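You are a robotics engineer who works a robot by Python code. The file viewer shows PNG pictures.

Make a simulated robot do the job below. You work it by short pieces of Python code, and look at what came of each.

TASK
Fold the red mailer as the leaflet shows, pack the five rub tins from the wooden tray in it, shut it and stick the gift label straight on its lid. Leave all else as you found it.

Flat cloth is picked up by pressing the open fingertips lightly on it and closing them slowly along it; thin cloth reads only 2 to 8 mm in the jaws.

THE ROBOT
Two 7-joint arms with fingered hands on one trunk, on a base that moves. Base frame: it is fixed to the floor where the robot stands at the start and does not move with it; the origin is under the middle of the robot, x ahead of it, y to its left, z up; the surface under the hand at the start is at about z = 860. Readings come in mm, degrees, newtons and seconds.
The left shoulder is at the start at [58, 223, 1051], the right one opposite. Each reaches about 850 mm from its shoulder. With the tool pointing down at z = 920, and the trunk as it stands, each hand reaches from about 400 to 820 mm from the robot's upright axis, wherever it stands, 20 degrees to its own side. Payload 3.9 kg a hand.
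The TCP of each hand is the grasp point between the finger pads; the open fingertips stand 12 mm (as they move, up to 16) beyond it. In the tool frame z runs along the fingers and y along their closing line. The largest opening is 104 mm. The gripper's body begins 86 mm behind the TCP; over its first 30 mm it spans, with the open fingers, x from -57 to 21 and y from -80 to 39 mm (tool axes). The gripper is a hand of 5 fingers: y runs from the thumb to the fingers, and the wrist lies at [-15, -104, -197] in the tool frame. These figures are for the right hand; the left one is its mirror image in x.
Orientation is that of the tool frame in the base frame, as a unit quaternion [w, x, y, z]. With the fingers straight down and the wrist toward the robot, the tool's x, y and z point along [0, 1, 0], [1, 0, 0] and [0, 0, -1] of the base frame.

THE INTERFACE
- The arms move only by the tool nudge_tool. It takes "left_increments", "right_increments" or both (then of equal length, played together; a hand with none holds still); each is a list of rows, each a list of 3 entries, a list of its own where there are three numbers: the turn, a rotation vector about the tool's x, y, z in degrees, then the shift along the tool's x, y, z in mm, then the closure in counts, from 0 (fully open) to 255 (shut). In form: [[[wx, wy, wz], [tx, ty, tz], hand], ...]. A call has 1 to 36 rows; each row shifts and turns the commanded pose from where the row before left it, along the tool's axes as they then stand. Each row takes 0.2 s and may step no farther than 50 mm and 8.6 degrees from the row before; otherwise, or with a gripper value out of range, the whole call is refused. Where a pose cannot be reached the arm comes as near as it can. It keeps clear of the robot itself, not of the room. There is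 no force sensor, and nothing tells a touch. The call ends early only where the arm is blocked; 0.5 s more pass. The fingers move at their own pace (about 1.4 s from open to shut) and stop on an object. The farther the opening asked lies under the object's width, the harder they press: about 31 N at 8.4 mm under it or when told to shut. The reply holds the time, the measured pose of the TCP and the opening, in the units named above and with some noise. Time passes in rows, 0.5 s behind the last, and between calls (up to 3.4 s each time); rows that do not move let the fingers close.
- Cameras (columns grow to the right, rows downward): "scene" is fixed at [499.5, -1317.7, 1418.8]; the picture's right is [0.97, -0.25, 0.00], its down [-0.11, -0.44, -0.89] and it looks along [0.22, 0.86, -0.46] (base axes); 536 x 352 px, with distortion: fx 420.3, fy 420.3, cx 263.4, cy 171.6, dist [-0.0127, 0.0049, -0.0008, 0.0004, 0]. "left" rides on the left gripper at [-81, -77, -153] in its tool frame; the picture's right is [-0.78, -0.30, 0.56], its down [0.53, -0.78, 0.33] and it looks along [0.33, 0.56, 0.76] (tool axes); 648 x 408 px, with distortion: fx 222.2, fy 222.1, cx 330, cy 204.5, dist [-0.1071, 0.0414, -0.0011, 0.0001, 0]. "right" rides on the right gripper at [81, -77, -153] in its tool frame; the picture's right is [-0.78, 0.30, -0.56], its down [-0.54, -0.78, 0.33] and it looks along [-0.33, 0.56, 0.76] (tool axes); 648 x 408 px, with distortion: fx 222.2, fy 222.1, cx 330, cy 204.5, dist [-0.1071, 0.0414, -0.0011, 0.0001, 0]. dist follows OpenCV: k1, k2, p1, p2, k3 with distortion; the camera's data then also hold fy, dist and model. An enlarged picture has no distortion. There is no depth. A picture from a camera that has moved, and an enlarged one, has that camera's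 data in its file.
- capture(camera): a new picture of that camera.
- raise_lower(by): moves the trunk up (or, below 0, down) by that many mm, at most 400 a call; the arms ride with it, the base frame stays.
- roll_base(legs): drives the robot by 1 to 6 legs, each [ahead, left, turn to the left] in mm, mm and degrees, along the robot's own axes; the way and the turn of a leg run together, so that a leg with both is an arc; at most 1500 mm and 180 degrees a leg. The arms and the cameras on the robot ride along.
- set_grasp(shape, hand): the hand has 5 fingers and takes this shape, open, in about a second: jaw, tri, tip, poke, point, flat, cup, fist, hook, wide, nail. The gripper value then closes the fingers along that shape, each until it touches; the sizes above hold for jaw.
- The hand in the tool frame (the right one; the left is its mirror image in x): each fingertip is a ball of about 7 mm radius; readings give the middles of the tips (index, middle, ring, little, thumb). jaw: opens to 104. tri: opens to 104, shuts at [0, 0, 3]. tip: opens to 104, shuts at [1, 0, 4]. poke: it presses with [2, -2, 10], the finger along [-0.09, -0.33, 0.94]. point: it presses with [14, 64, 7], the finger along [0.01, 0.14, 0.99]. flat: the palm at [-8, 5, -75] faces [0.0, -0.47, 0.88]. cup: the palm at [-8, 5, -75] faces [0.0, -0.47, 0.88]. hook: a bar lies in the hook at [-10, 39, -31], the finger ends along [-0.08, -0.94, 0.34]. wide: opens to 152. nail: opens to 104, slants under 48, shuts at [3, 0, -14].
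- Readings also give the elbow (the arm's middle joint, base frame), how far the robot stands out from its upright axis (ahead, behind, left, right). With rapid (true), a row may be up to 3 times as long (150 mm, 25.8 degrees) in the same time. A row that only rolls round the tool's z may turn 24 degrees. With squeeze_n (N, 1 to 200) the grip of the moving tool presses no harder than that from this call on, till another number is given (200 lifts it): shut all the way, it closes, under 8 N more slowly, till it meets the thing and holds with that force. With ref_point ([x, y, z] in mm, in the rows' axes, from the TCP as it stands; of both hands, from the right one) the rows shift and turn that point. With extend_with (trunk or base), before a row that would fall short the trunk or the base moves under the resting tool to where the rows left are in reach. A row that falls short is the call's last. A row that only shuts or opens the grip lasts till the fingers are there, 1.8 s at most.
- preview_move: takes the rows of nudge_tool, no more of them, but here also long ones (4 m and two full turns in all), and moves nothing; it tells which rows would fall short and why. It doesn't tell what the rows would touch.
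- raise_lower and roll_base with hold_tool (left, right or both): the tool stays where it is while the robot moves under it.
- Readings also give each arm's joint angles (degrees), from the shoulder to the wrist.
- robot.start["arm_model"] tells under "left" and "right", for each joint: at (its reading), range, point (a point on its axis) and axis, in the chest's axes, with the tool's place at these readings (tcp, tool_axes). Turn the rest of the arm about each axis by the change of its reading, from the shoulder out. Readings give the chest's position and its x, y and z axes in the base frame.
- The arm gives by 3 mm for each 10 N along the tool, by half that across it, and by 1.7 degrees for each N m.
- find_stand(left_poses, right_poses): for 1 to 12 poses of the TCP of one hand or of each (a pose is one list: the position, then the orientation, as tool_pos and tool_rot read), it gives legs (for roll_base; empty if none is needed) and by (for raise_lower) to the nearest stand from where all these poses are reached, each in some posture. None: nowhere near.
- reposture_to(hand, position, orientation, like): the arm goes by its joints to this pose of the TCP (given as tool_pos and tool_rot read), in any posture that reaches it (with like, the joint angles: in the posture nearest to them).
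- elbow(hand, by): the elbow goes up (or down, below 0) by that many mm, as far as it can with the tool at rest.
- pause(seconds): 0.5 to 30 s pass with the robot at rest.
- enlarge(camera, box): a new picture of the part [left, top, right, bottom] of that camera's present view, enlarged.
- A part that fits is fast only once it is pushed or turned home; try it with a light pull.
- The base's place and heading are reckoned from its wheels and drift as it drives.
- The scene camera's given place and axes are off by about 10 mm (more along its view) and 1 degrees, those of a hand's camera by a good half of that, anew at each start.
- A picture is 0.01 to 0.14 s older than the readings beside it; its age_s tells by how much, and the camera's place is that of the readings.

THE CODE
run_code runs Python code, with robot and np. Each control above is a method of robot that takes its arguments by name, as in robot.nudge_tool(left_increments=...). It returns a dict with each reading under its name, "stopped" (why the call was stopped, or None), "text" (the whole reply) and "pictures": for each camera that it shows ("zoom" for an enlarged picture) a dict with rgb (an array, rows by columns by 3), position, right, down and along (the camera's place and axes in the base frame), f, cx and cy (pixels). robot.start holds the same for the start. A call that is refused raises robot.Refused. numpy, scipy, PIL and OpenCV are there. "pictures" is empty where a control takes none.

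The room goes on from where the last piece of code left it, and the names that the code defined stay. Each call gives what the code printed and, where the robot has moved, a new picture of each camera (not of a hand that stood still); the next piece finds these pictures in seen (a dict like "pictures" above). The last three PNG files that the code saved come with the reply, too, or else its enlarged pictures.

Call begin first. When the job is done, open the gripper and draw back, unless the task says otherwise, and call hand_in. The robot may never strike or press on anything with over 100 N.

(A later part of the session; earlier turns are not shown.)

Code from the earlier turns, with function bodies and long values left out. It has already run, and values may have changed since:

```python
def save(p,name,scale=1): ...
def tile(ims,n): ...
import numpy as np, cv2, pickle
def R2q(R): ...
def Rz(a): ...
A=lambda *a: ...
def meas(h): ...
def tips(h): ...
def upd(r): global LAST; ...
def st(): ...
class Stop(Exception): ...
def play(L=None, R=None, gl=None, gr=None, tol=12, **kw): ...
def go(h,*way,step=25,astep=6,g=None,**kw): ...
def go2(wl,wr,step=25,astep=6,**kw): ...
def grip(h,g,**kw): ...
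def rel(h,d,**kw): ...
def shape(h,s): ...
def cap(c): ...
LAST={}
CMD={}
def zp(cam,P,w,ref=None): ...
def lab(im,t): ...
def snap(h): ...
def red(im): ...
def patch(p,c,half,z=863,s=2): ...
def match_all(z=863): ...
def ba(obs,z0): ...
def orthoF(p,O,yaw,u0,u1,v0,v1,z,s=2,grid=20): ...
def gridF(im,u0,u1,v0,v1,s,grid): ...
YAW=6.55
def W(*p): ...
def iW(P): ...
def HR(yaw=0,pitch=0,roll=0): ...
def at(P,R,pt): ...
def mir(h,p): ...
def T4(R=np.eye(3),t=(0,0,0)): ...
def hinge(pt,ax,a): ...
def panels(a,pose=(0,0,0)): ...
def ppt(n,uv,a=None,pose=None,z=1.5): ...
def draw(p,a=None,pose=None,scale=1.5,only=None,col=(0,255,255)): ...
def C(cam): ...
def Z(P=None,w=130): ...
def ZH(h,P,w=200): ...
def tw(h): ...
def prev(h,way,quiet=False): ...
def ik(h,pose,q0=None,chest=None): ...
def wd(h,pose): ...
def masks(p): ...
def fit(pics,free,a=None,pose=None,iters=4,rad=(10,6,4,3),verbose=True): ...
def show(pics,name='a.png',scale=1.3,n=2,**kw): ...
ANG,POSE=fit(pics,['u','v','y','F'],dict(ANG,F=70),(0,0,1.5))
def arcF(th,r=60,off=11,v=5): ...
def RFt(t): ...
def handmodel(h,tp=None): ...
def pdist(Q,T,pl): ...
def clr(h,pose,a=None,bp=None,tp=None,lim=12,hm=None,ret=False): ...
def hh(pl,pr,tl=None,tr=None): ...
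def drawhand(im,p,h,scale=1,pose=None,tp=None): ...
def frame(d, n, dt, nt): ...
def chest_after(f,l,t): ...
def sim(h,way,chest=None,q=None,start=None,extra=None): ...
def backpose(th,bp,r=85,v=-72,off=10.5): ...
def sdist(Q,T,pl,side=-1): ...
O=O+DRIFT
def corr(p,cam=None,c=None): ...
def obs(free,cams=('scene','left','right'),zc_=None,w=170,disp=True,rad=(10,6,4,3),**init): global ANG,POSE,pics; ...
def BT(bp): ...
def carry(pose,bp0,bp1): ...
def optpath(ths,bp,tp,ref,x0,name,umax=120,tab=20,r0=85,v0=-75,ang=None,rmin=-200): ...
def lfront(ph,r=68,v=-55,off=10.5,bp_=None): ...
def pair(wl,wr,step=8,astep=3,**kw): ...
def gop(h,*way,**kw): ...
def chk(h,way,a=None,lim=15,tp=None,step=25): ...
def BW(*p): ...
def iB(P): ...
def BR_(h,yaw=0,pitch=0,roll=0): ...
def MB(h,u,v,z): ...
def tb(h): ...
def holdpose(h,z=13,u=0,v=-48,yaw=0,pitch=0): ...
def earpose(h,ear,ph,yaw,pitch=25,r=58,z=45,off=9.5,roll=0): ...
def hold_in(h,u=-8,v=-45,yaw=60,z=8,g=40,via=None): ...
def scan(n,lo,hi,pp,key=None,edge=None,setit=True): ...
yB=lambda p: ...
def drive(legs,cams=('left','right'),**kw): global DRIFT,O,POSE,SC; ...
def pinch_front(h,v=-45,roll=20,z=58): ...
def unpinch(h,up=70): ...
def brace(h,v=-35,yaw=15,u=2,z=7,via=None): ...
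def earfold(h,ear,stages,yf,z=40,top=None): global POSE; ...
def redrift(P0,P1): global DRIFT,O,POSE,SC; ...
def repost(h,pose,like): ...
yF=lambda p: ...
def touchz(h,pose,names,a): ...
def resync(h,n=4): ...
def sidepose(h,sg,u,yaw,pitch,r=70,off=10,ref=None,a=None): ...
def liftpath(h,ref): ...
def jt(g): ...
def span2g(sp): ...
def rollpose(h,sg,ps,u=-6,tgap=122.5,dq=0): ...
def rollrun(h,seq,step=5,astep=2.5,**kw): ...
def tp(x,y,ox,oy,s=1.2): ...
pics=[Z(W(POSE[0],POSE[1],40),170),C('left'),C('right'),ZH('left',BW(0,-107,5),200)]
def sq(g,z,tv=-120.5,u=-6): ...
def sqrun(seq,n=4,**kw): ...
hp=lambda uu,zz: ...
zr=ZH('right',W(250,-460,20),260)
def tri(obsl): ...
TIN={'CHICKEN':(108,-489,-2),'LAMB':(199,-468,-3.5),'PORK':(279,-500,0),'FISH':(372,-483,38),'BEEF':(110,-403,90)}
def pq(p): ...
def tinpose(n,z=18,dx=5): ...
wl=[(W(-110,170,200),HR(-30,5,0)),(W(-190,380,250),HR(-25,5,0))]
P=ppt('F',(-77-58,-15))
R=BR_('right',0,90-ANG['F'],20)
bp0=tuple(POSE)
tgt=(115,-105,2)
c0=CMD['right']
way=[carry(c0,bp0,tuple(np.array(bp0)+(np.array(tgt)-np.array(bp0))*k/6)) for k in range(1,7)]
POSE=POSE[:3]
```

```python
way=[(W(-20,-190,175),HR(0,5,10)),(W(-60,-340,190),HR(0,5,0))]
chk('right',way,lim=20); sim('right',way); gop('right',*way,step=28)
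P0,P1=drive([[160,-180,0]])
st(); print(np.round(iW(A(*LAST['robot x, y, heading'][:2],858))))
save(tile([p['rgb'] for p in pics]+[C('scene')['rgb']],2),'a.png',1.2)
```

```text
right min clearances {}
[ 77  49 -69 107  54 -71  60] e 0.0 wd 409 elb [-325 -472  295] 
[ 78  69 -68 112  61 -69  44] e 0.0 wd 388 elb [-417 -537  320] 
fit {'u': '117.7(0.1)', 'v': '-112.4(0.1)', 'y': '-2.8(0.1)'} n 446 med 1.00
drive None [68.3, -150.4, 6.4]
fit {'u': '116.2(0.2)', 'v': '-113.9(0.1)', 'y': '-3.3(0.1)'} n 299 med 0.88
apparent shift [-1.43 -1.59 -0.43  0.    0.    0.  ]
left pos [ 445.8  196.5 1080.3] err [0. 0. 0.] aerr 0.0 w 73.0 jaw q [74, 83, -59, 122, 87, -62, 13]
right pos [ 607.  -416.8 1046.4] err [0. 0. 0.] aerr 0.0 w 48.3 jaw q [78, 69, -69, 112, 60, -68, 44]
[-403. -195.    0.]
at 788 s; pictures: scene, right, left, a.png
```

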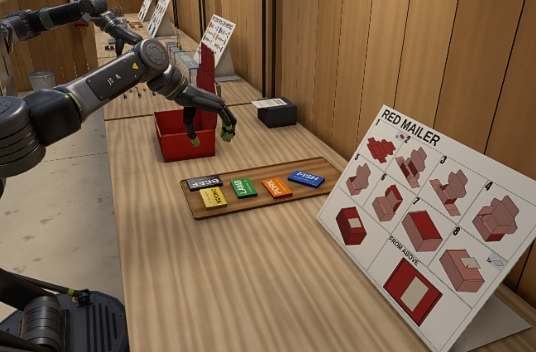

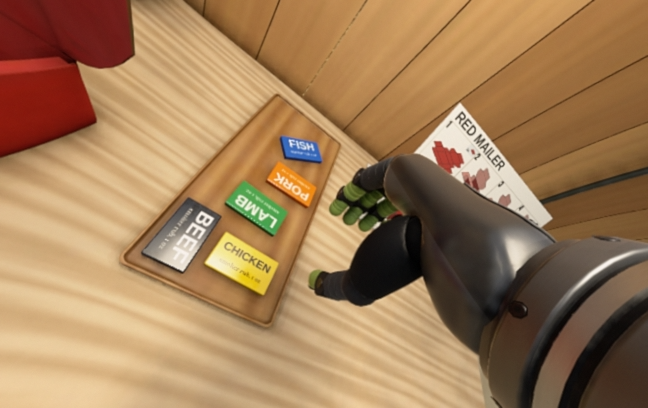

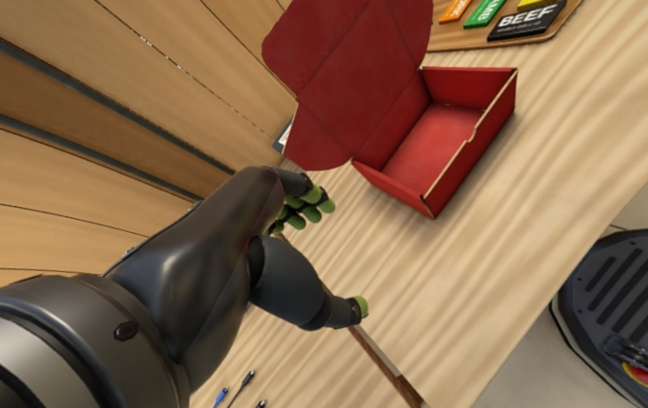

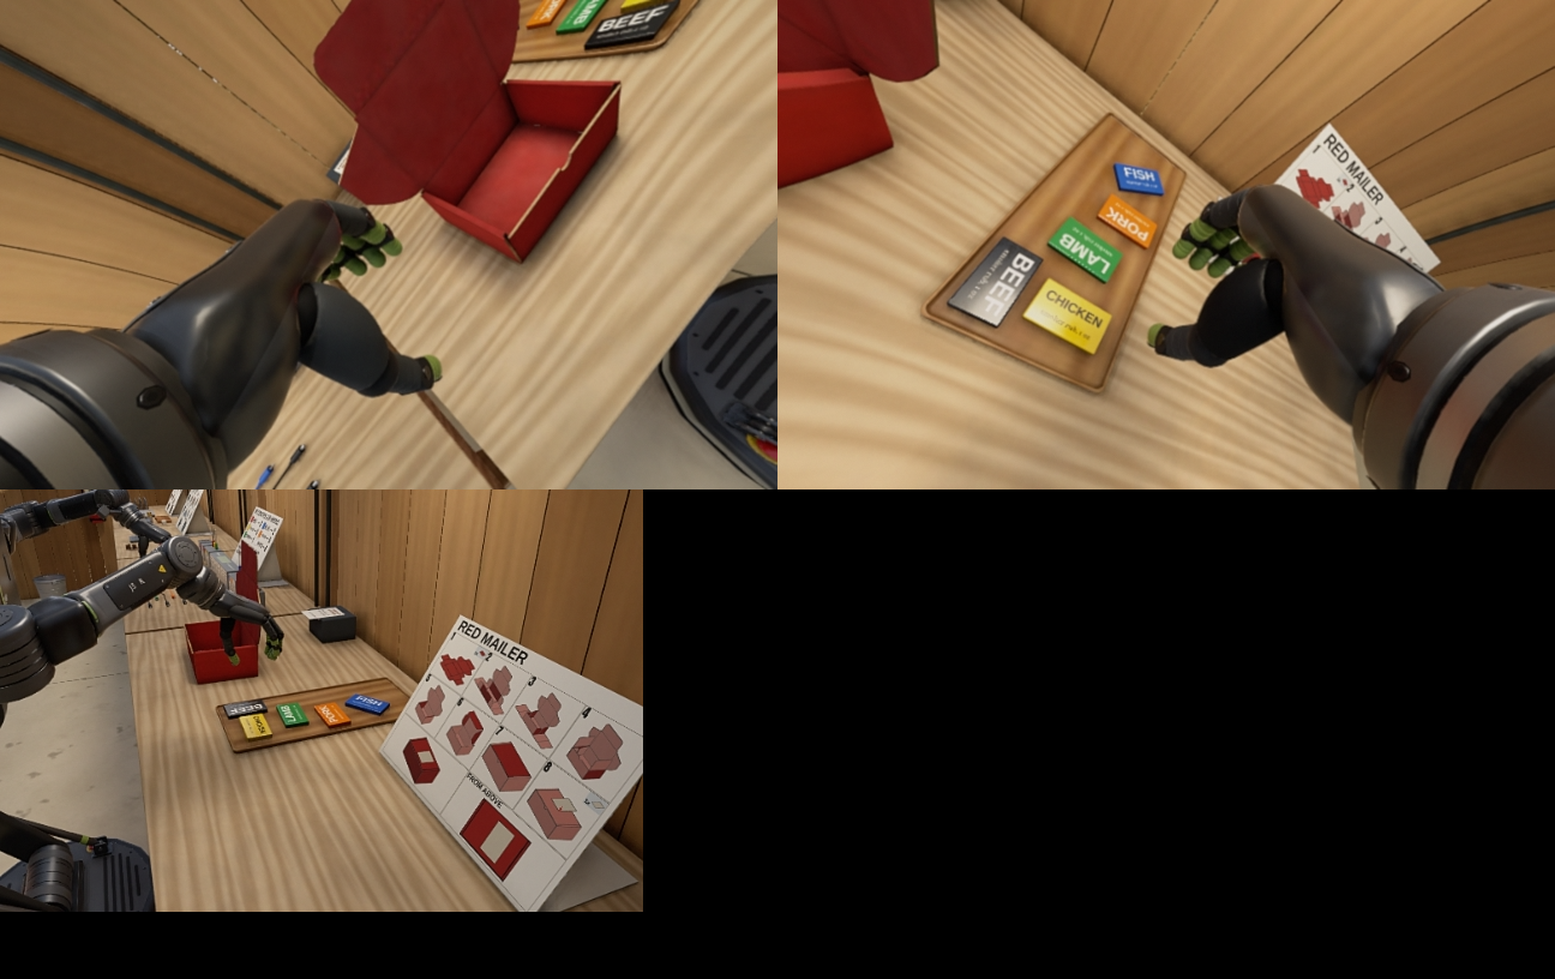

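```python
zr2=ZH('right',W(170,-460,15),260)
o1=orthoF(zr2,O,YAW,40,330,-590,-350,858+15,s=3); o2=orthoF(zr,O,YAW,40,330,-590,-350,858+15,s=3)
save(np.hstack([o1,o2]),'a.png',1.1); print(iW(zr2['position']),iW(zr['position']))
for g in (60,80,100,120,140): print(g,jt(g).round(1).tolist())
```

```text
[   7.67 -442.9   331.02] [-126.32 -489.73  323.42]
60 [[6.0, 46.3, 4.0], [-11.5, 47.1, 4.0], [-27.0, 47.5, -0.0], [-42.1, 45.4, -13.4], [-0.3, -46.6, 3.0]]
80 [[6.1, 42.3, 3.9], [-11.4, 43.2, 3.8], [-26.9, 43.4, -0.1], [-41.9, 41.6, -12.4], [-0.3, -42.7, 3.0]]
100 [[6.0, 38.6, 4.0], [-11.2, 39.1, 3.9], [-27.0, 39.4, -0.0], [-42.0, 38.6, -12.0], [-0.3, -38.8, 3.0]]
120 [[6.0, 34.9, 4.0], [-11.1, 35.0, 4.0], [-27.0, 35.5, -0.0], [-42.0, 35.5, -11.7], [-0.3, -34.9, 3.0]]
140 [[6.0, 30.9, 4.0], [-11.0, 30.9, 4.0], [-27.0, 31.4, 0.0], [-42.0, 32.0, -11.5], [-0.3, -31.0, 3.0]]
at 788 s; pictures: a.png
```

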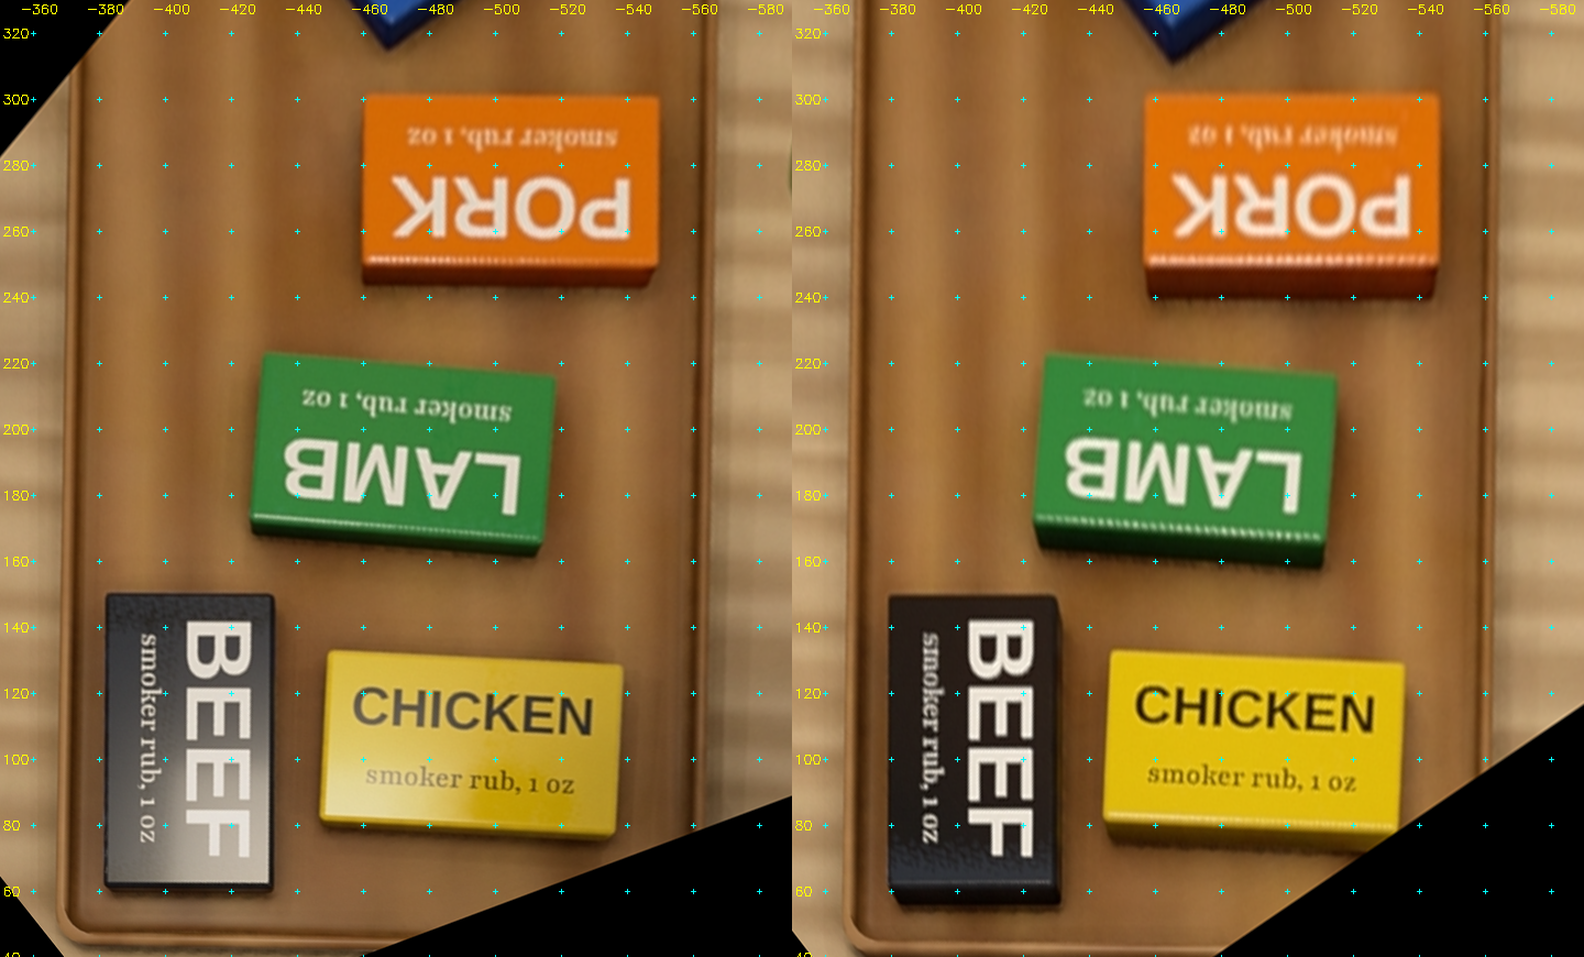

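```python
TIN.update(CHICKEN=(104.5,-492.5,-2.8),LAMB=(195,-471.5,-4.5),PORK=(276,-504,-0.4),BEEF=(106,-407,90))
def tinpose(n,z=16,dx=3):
    u,v,y=TIN[n]; return at(W(u,v,z),HR(y,0,0),A(-dx,0,0))
n='CHICKEN'
sim('right',[tinpose(n,80),tinpose(n,16)])
gop('right',tinpose(n,80),tinpose(n,30),g=80,step=20); tw('right')
go('right',tinpose(n,19),step=4); tw('right'); print(np.round(meas('right')[0]-CMD['right'][0],1))
go('right',tinpose(n,16),step=3); tw('right'); print(np.round(meas('right')[0]-CMD['right'][0],1))
save(tile([Z(W(*TIN[n][:2],15),70)['rgb'],ZH('right',W(*TIN[n][:2],15),260)['rgb']],2),'a.png',1.3)
```

```text
[ 69  61 -75 108  49 -65  54] e 0.0 wd 404 elb [-229 -699  286] 
[ 63  60 -77 104  42 -58  58] e 0.0 wd 419 elb [-229 -693  263] 
right tips W [[147.4, -488.4, 26.5], [146.3, -504.2, 26.8], [144.7, -520.9, 31.2], [143.7, -534.7, 43.6], [59.9, -489.1, 27.4]] err [-0.79 -2.12  0.5 ] aerr 0.3
right tips W [[147.3, -487.6, 14.6], [146.2, -503.4, 15.0], [144.6, -520.0, 19.4], [143.6, -533.8, 31.8], [59.8, -488.3, 15.5]] err [-0.99 -1.32 -0.4 ] aerr 0.4
[-1.  -1.3 -0.4]
right tips W [[148.7, -487.5, 14.7], [146.6, -504.2, 15.0], [146.0, -520.0, 19.4], [145.0, -533.8, 31.9], [61.2, -488.2, 15.4]] err [ 0.41 -1.12  2.6 ] aerr 0.4
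[ 0.4 -1.1  2.6]
at 793 s; pictures: scene, right, a.png
```

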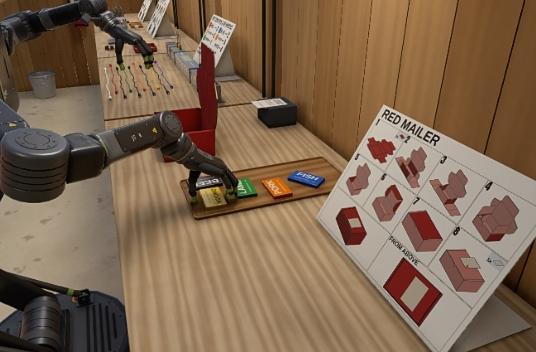

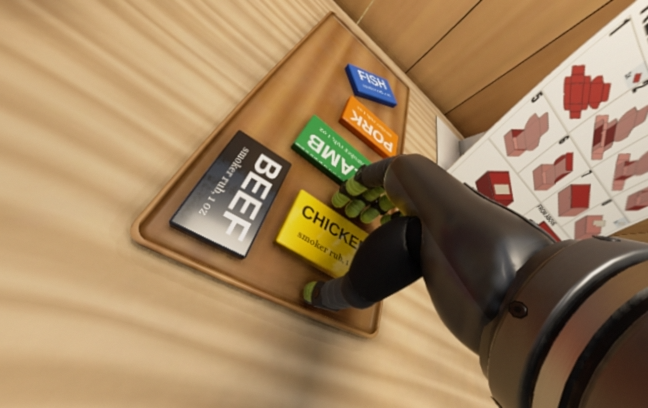

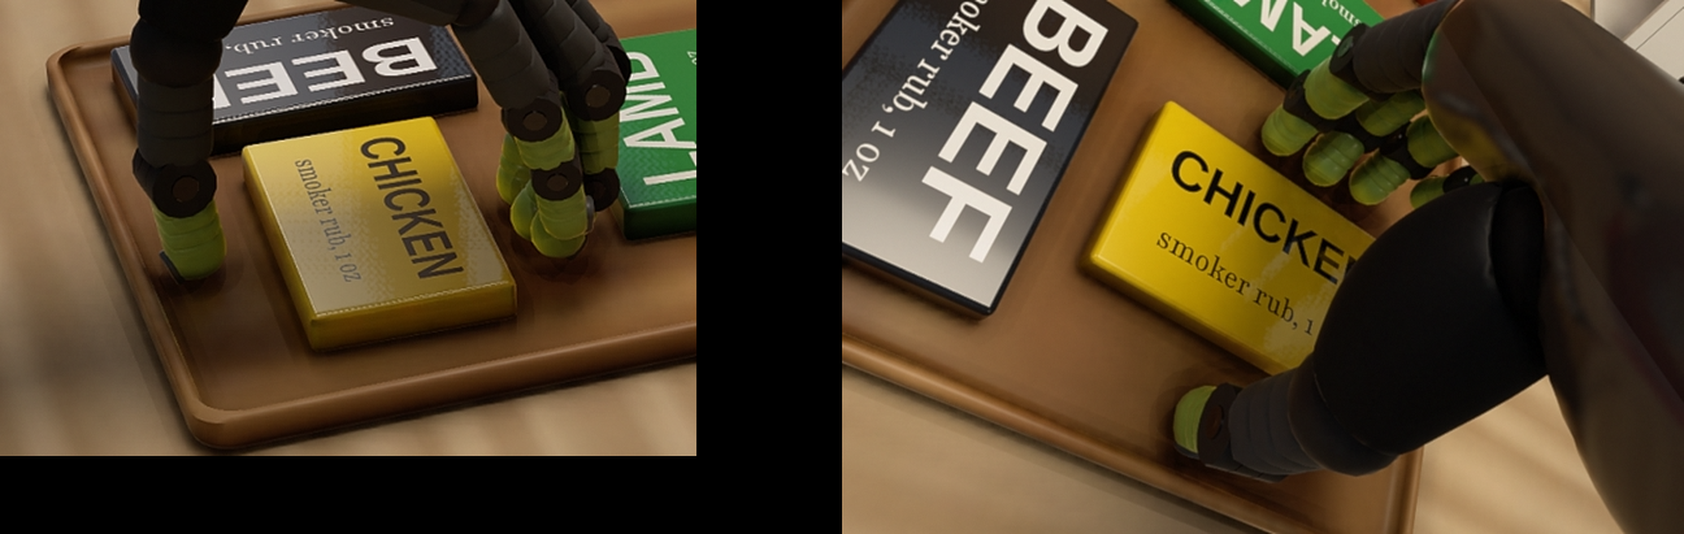

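```python
go('right',tinpose(n,17.5),step=3)
grip('right',200,squeeze_n=10); tw('right'); st()
z1=Z(W(*TIN[n][:2],15),70)
go('right',tinpose(n,32),step=5); tw('right'); st()
save(tile([z1['rgb'],Z(W(*TIN[n][:2],15),70)['rgb'],ZH('right',W(*TIN[n][:2],25),260)['rgb']],2),'a.png',1.2)
```

```text
right tips W [[134.1, -485.2, 15.7], [133.1, -503.3, 14.9], [131.6, -519.0, 18.2], [128.5, -534.2, 31.5], [71.2, -487.4, 16.0]] err [ 0.21 -1.02  1.5 ] aerr 0.4
left pos [ 444.6  198.  1078.5] err [-1.2  1.5 -1.8] aerr 0.1 w 73.0 jaw q [79, 83, -63, 122, 88, -62, 13]
right pos [ 606.1 -386.3  877. ] err [ 0.21 -1.02  1.5 ] aerr 0.4 w 44.2 jaw q [63, 60, -77, 105, 43, -59, 57]
right tips W [[131.6, -486.2, 29.6], [132.6, -503.4, 29.4], [131.0, -519.2, 32.7], [126.1, -533.7, 45.8], [70.0, -489.8, 30.4]] err [-0.29 -1.22  1.5 ] aerr 0.3
left pos [ 444.7  198.  1078.4] err [-1.1  1.5 -1.9] aerr 0.1 w 73.0 jaw q [79, 83, -63, 122, 88, -62, 13]
right pos [ 605.6 -386.5  891.5] err [-0.29 -1.22  1.5 ] aerr 0.3 w 43.7 jaw q [64, 61, -76, 106, 44, -61, 56]
at 796 s; pictures: scene, right, a.png
```

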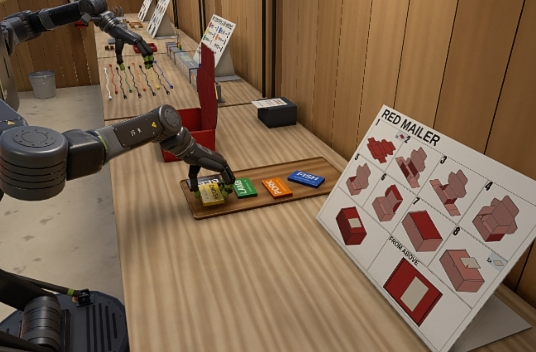

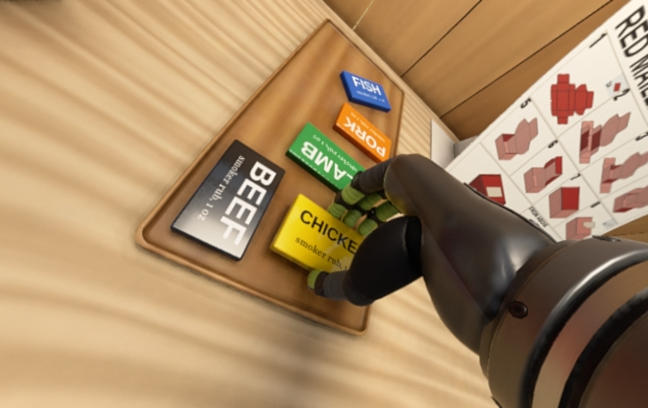

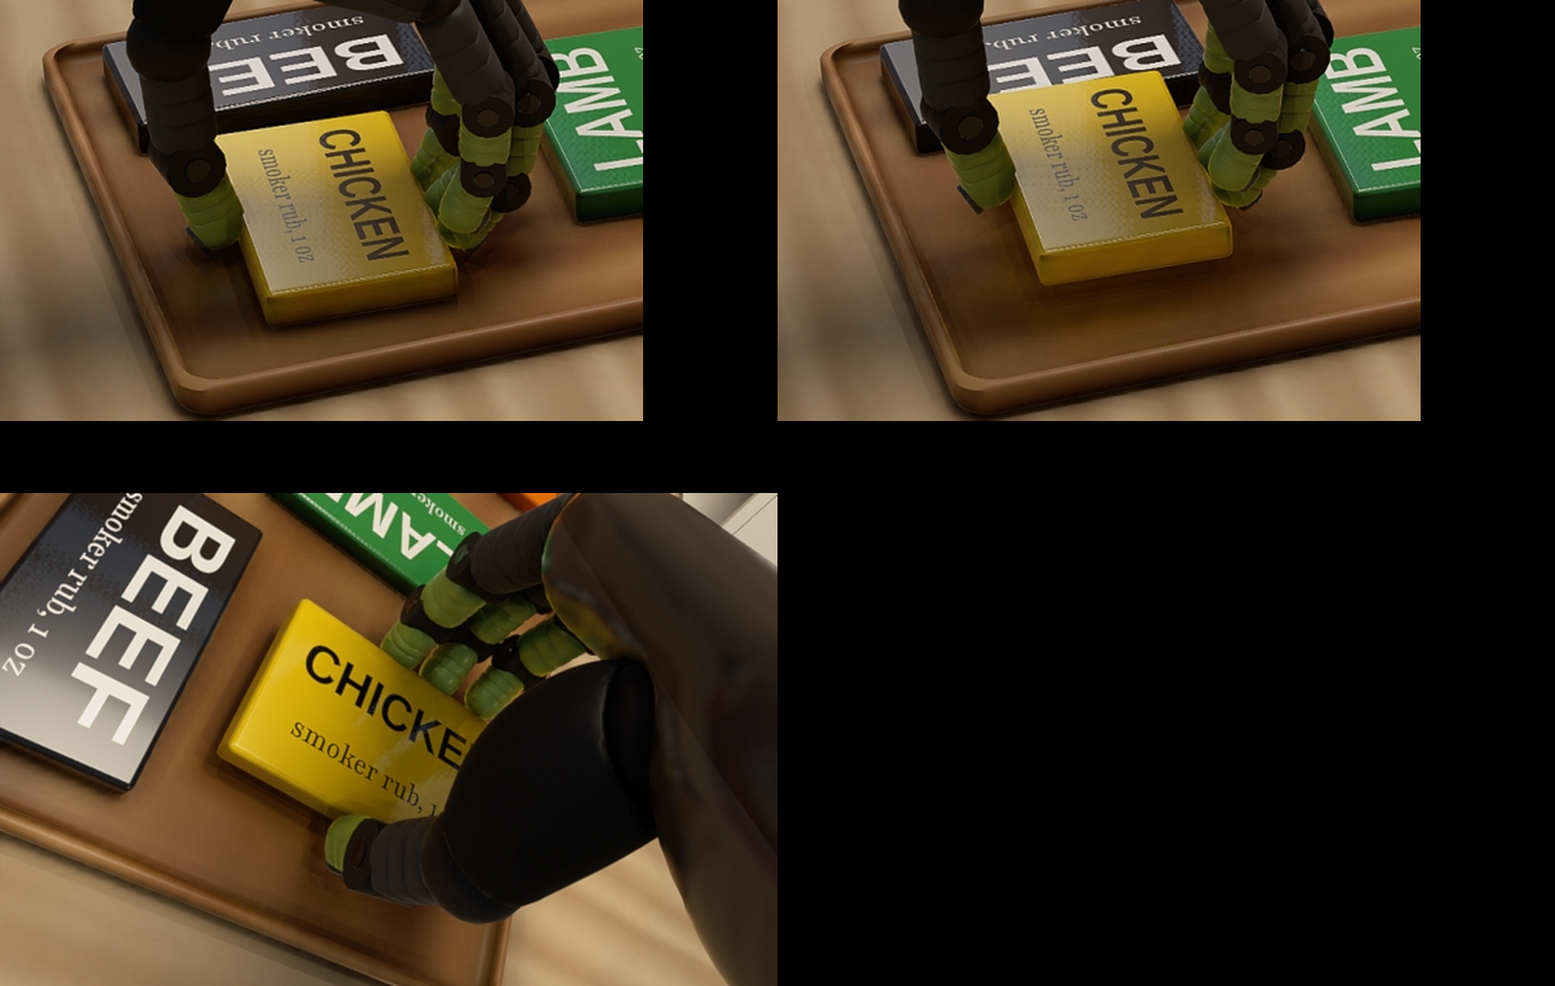

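```python
def boxpose(z,u=4,v=0,dx=3): return at(BW(u,v,z),BR_('right',0,0),A(-dx,0,0))
upd(robot.pause(seconds=2)); st()
way=[tinpose(n,55),at(W(95,-330,60),HR(-3,0,0),A(-3,0,0)),boxpose(125,-8,-175),boxpose(125,-4,0),boxpose(70,2,0),boxpose(30)]
chk('right',way,lim=20); sim('right',way)
gop('right',*way[:4],step=18); st()
pa=ZH('right',CMD['right'][0],260)
obs(list('uvy'),disp=False); POSE=POSE[:3]
show(pics+[pa],scale=1.2)
```

```text
left pos [ 444.7  197.9 1078.4] err [-1.1  1.4 -1.9] aerr 0.1 w 73.0 jaw q [79, 83, -63, 122, 88, -62, 13]
right pos [ 605.6 -386.4  891.5] err [-0.29 -1.12  1.5 ] aerr 0.3 w 43.5 jaw q [64, 61, -76, 106, 44, -61, 56]
right min clearances {'DR': (19, 'middle1', 11), 'lid': (14, 'middle1', 23), 'B': (10, 'middle1', 24), 'floor': (15, 'middle3', 24), 'F': (20, 'thumb1', 24), 'table': (18, 'middle3', 24)}
[ 67  61 -75 107  47 -63  55] e 0.0 wd 407 elb [-230 -697  272] 
[ 69  39 -77 109  38 -82  72] e 0.0 wd 397 elb [-141 -609  242] 
[ 76  31 -74 108  44 -91  73] e 0.0 wd 403 elb [-110 -574  269] 
[ 79   2 -78  84  40 -93  78] e 0.0 wd 497 elb [ -68 -410  276] 
[ 75   2 -82  81  36 -88  79] e 0.0 wd 507 elb [ -74 -410  249] 
[ 71   1 -84  78  33 -84  80] e 0.0 wd 515 elb [ -80 -408  230] 
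left pos [ 446.3  198.9 1077.8] err [ 0.5  2.4 -2.5] aerr 0.2 w 73.0 jaw q [79, 83, -63, 122, 88, -62, 13]
right pos [570.1  -8.2 982. ] err [-0.29 -0.12 -1.  ] aerr 0.3 w 43.8 jaw q [79, 2, -78, 84, 39, -94, 78]
fit {'u': '117.9(0.1)', 'v': '-113.9(0.1)', 'y': '-3.2(0.1)'} n 536 med 0.91
at 804 s; pictures: scene, right, a.png
```

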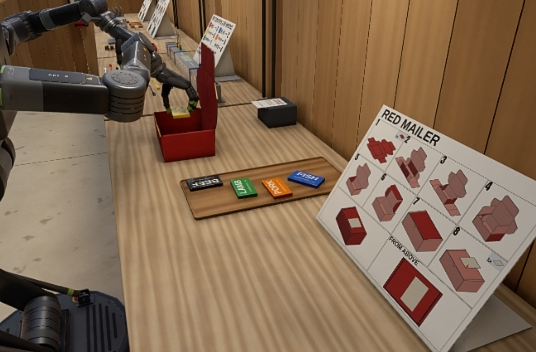

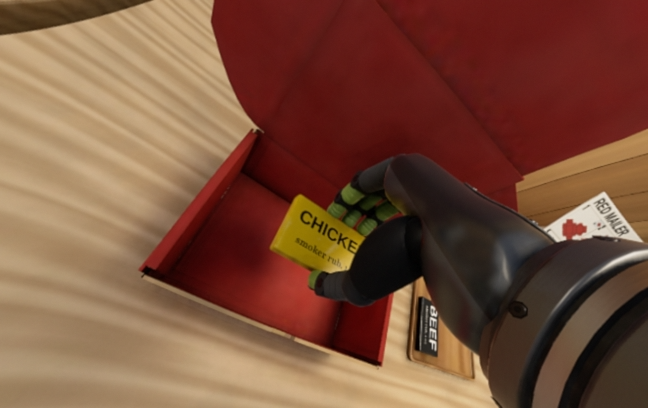

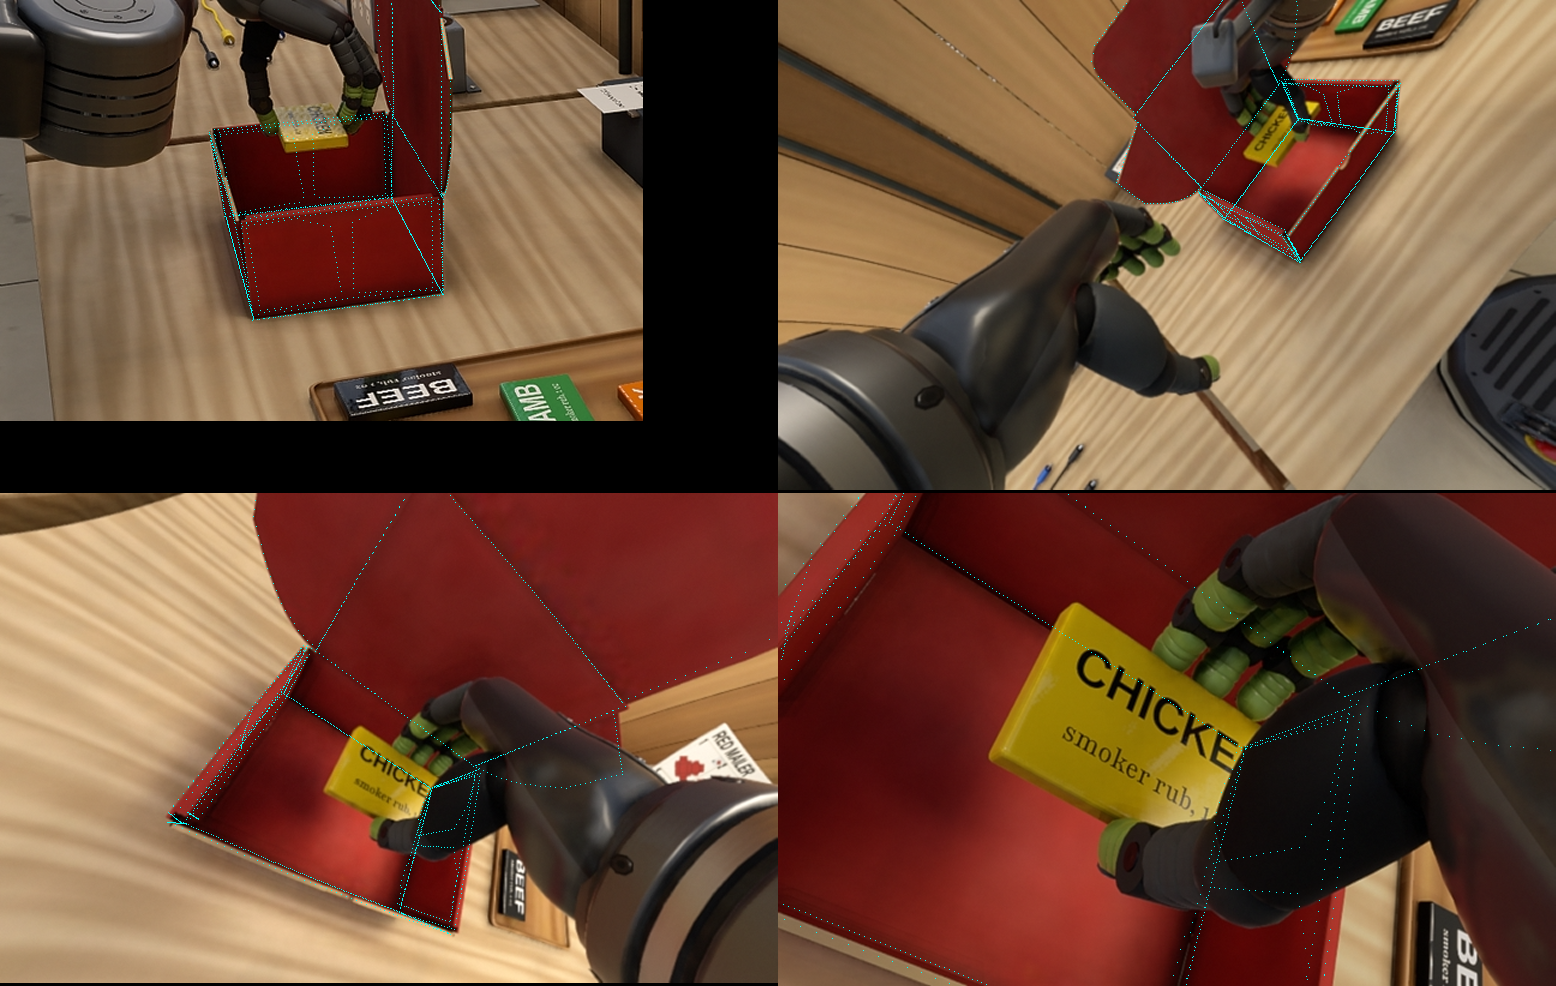

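```python
def boxpose(z,u=1,v=0,dx=3): return at(BW(u,v,z),BR_('right',0,0),A(-dx,0,0))
gop('right',boxpose(70),boxpose(28),step=15); go('right',boxpose(16),step=3); tb('right')
grip('right',100); tb('right')
go('right',boxpose(70,-2),boxpose(125,-6),step=15)
obs(list('uvy'),disp=False); POSE=POSE[:3]
show(pics,scale=1.2)
```

```text
right tips B [[28.0, 8.0, 13.0], [29.0, -8.0, 14.0], [30.0, -25.0, 18.0], [25.0, -40.0, 30.0], [-33.0, 3.0, 14.0]] err [-0.  -1.   1.3] aerr 0.4
right tips B [[40.0, 8.0, 12.0], [40.0, -9.0, 13.0], [40.0, -25.0, 17.0], [42.0, -41.0, 29.0], [-38.0, 2.0, 14.0]] err [-0.1 -0.7  0.8] aerr 0.2
fit {'u': '117.8(0.1)', 'v': '-113.8(0.1)', 'y': '-3.2(0.0)'} n 556 med 0.79
at 811 s; pictures: scene, right, a.png
```

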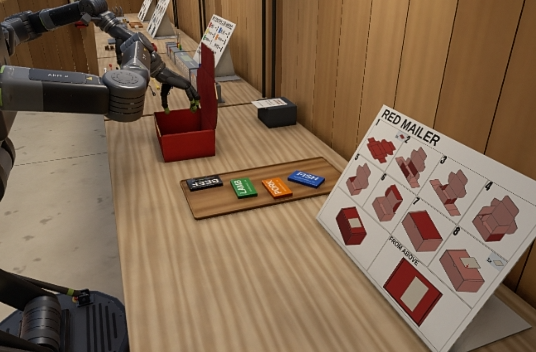

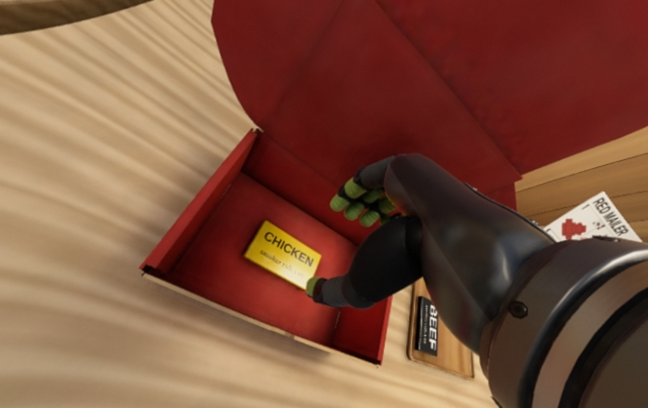

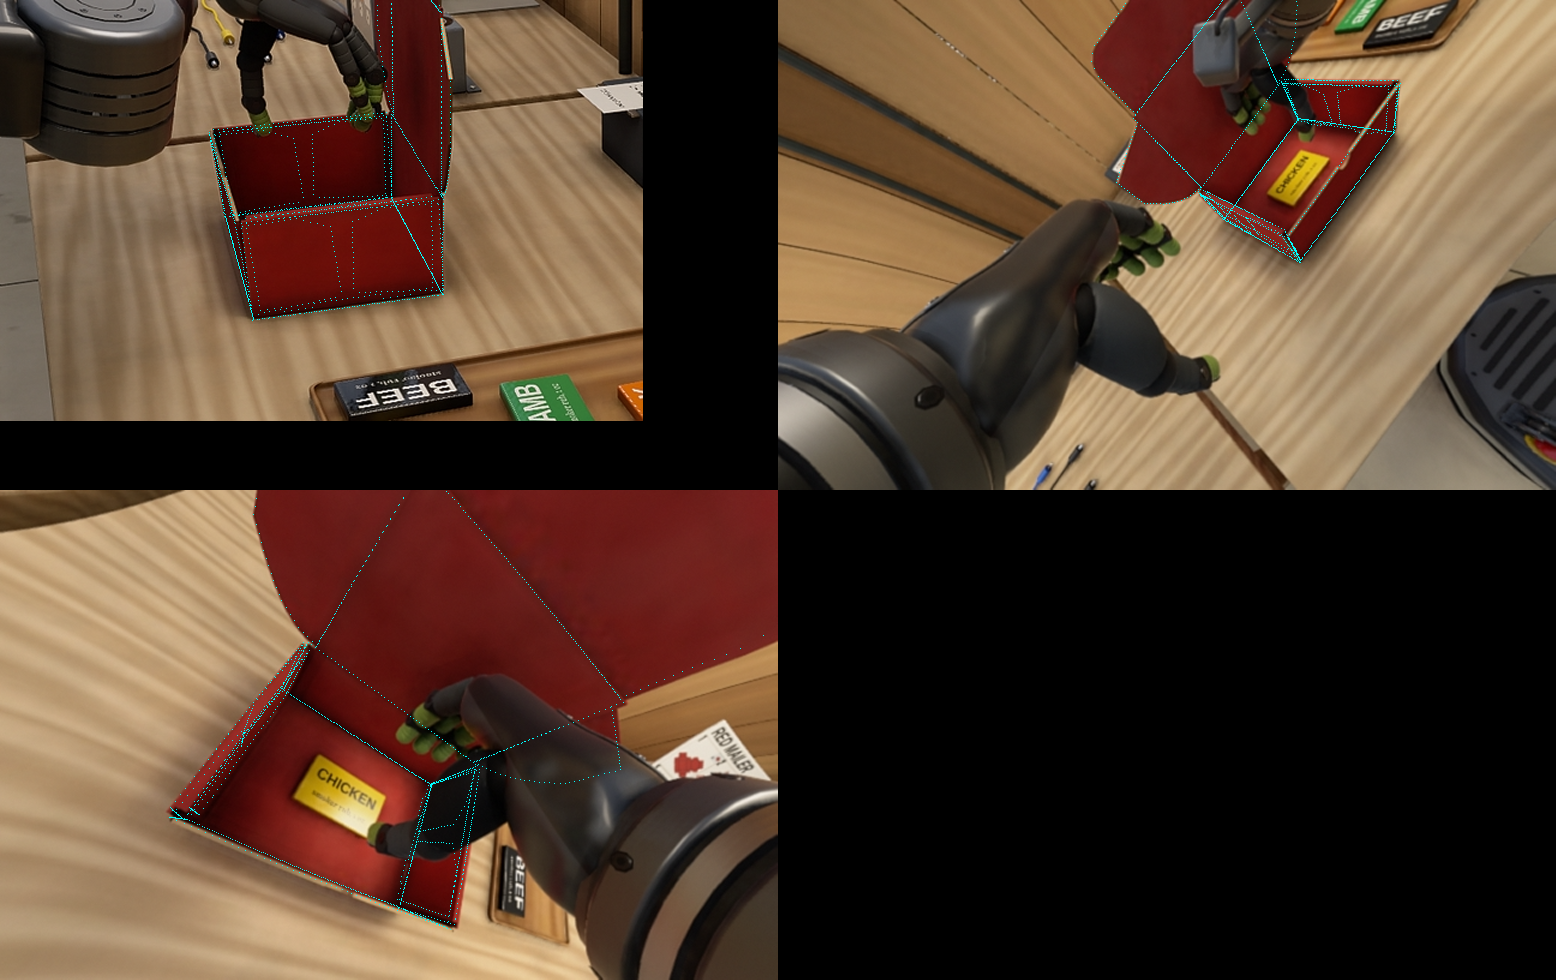

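```python
def sh(p,du=0,dv=0,dz=0): return (p[0]+Rz(YAW)@A(du,dv,dz),p[1])
def pick(n,g=100,du=0,via=None):
    way=(via or [])+[sh(tinpose(n,75),du),sh(tinpose(n,30),du)]
    chk('right',way,lim=12); gop('right',*way,g=g,step=25)
    go('right',sh(tinpose(n,17.5),du),step=3); tw('right')
    z1=Z(W(*TIN[n][:2],15),80)
    grip('right',200,squeeze_n=10); tw('right')
    go('right',sh(tinpose(n,34),du),step=5); st()
    save(tile([z1['rgb'],Z(W(*TIN[n][:2],15),80)['rgb'],ZH('right',CMD['right'][0],260)['rgb']],2),'a.png',1.2)
OUT=lambda: [boxpose(125,-12,-190),at(W(100,-400,100),HR(-3,0,0),A(-3,0,0))]
pick('LAMB',g=102,du=-2,via=OUT())
```

```text
right min clearances {}
right tips W [[230.0, -466.4, 13.0], [229.2, -483.4, 13.4], [228.6, -499.7, 17.5], [231.1, -516.0, 29.2], [151.8, -466.5, 14.5]] err [-1.3  -1.09 -0.1 ] aerr 0.2
right tips W [[221.1, -465.4, 13.0], [220.7, -482.4, 12.7], [218.2, -499.4, 17.7], [214.4, -512.4, 29.2], [160.0, -466.9, 15.0]] err [-1.6  -1.19 -0.2 ] aerr 0.1
left pos [ 445.3  198.8 1077.7] err [-0.5  2.3 -2.6] aerr 0.2 w 73.0 jaw q [79, 83, -62, 122, 88, -62, 13]
right pos [ 691.1 -355.7  892.8] err [-0.4  -1.39  0.8 ] aerr 0.1 w 46.4 jaw q [68, 46, -74, 86, 47, -61, 49]
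at 819 s; pictures: scene, right, a.png
```

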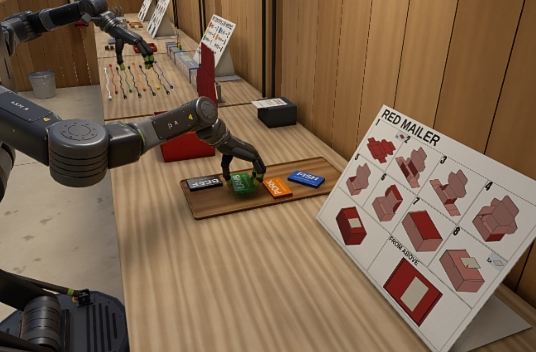

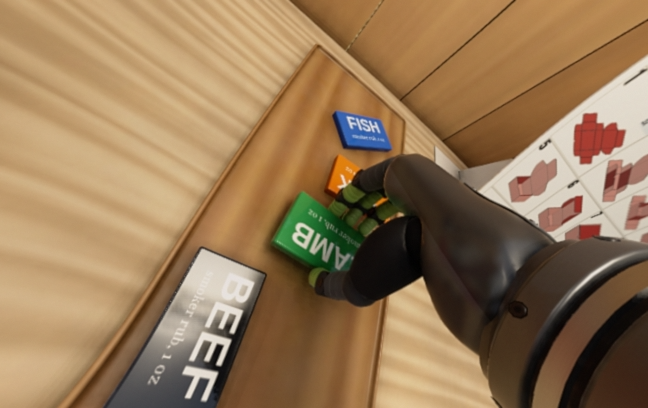

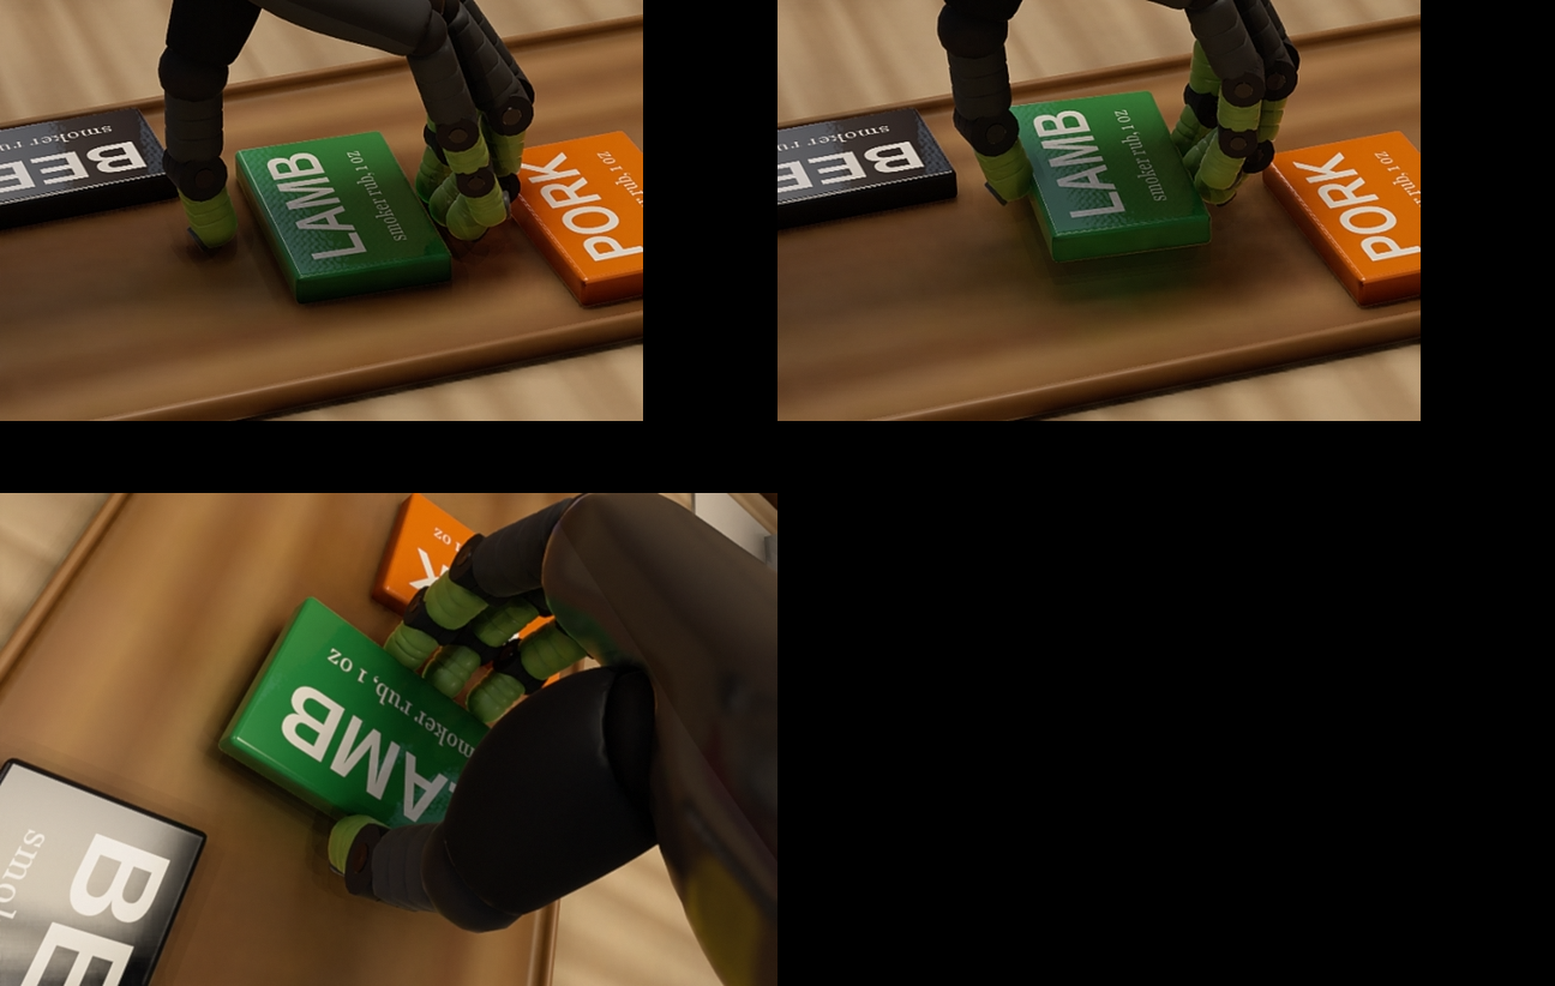

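```python
def place(zt,via):
    way=via+[boxpose(125,-10,-175),boxpose(125,-4,0),boxpose(zt+45),boxpose(zt+9)]
    chk('right',way,lim=10); gop('right',*way,step=18); w=LAST['right_gripper_width'] if 'right_gripper_width' in LAST else None
    go('right',boxpose(zt),step=3); tb('right'); st()
    grip('right',100)
    go('right',boxpose(max(70,zt+30),-2),boxpose(125,-6),step=15)
    global POSE
    obs(list('uvy'),disp=False); POSE=POSE[:3]
    save(tile([ZH('left',BW(0,0,25),150)['rgb'],ZH('right',BW(0,0,25),220)['rgb']],2),'a.png',1.2)
place(24,[tinpose('LAMB',55),at(W(110,-370,65),HR(-3,0,0),A(-3,0,0))])
```

```text
right min clearances {}
right tips B [[30.0, 10.0, 23.0], [31.0, -8.0, 24.0], [30.0, -24.0, 28.0], [27.0, -38.0, 39.0], [-31.0, 3.0, 25.0]] err [-0.2  0.4  3.4] aerr 0.3
left pos [ 444.2  198.7 1079. ] err [-1.6  2.2 -1.3] aerr 0.2 w 73.0 jaw q [78, 83, -62, 122, 88, -63, 13]
right pos [576.7  -7.1 885.4] err [-0.19  0.34  3.4 ] aerr 0.3 w 46.1 jaw q [71, 2, -83, 79, 32, -84, 80]
fit {'u': '117.2(0.1)', 'v': '-113.5(0.1)', 'y': '-3.0(0.0)'} n 568 med 0.85
at 830 s; pictures: scene, right, a.png
```

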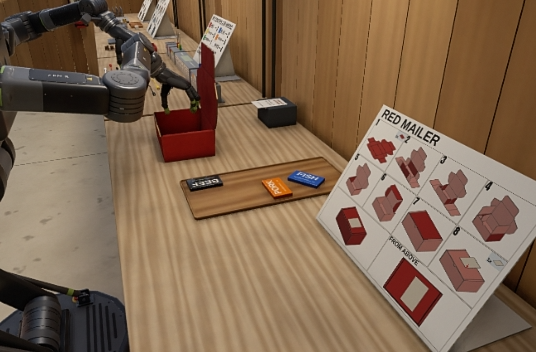

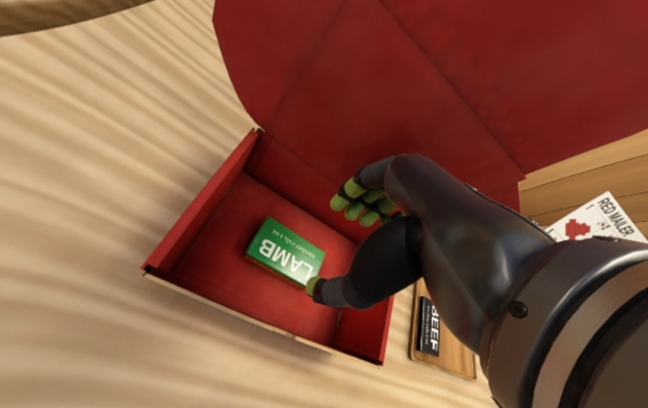

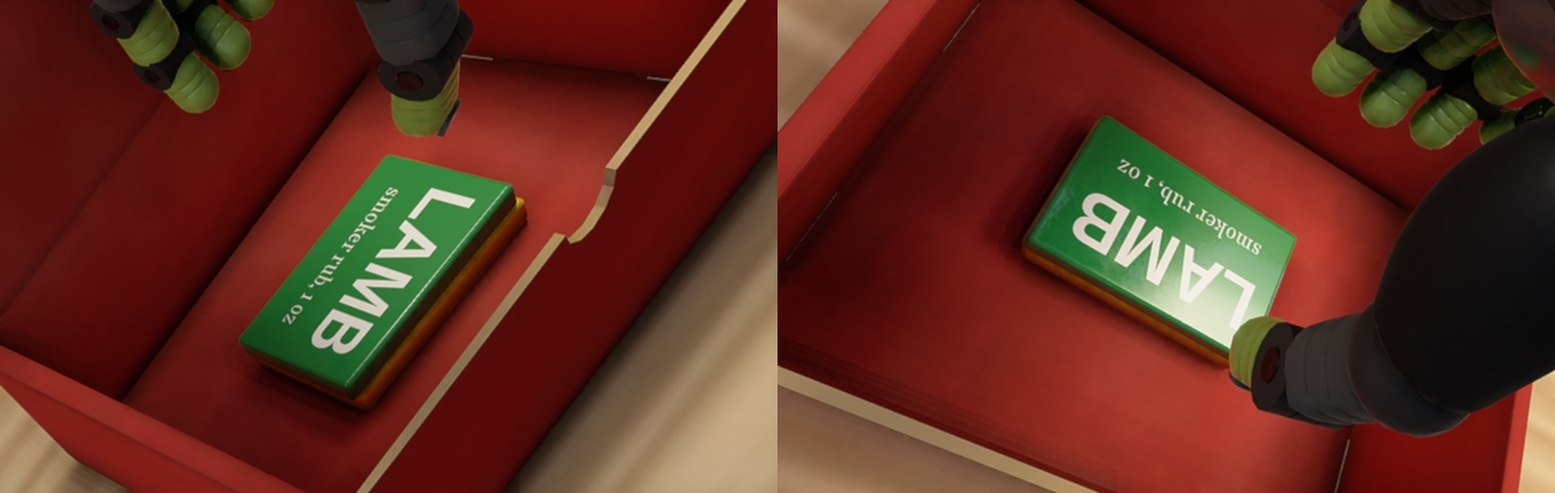

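```python
sim('right',[tinpose('PORK',75),tinpose('PORK',17)])
pick('PORK',g=98,du=-1,via=OUT())
```

```text
[ 75  36 -70  57  60 -57  23] e 0.0 wd 573 elb [-122 -593  270] 
[ 70  34 -71  53  59 -50  22] e 0.0 wd 583 elb [-122 -582  246] 
right min clearances {}
right tips W [[313.9, -493.8, 14.3], [314.7, -510.9, 14.6], [315.8, -527.8, 18.9], [317.2, -542.2, 31.1], [235.3, -499.6, 14.9]] err [0.44 0.96 1.1 ] aerr 0.2
right tips W [[306.3, -493.8, 15.2], [305.0, -512.1, 14.7], [304.7, -527.7, 18.5], [302.0, -541.9, 31.1], [243.4, -498.5, 15.5]] err [-0.06  1.16  1.2 ] aerr 0.2
left pos [ 444.9  199.5 1079.1] err [-0.9  3.  -1.2] aerr 0.2 w 73.0 jaw q [78, 83, -62, 122, 88, -62, 13]
right pos [ 777.7 -376.6  890.1] err [ 1.24  0.66 -1.9 ] aerr 0.1 w 46.4 jaw q [72, 35, -71, 55, 59, -52, 24]
at 839 s; pictures: scene, right, a.png
```

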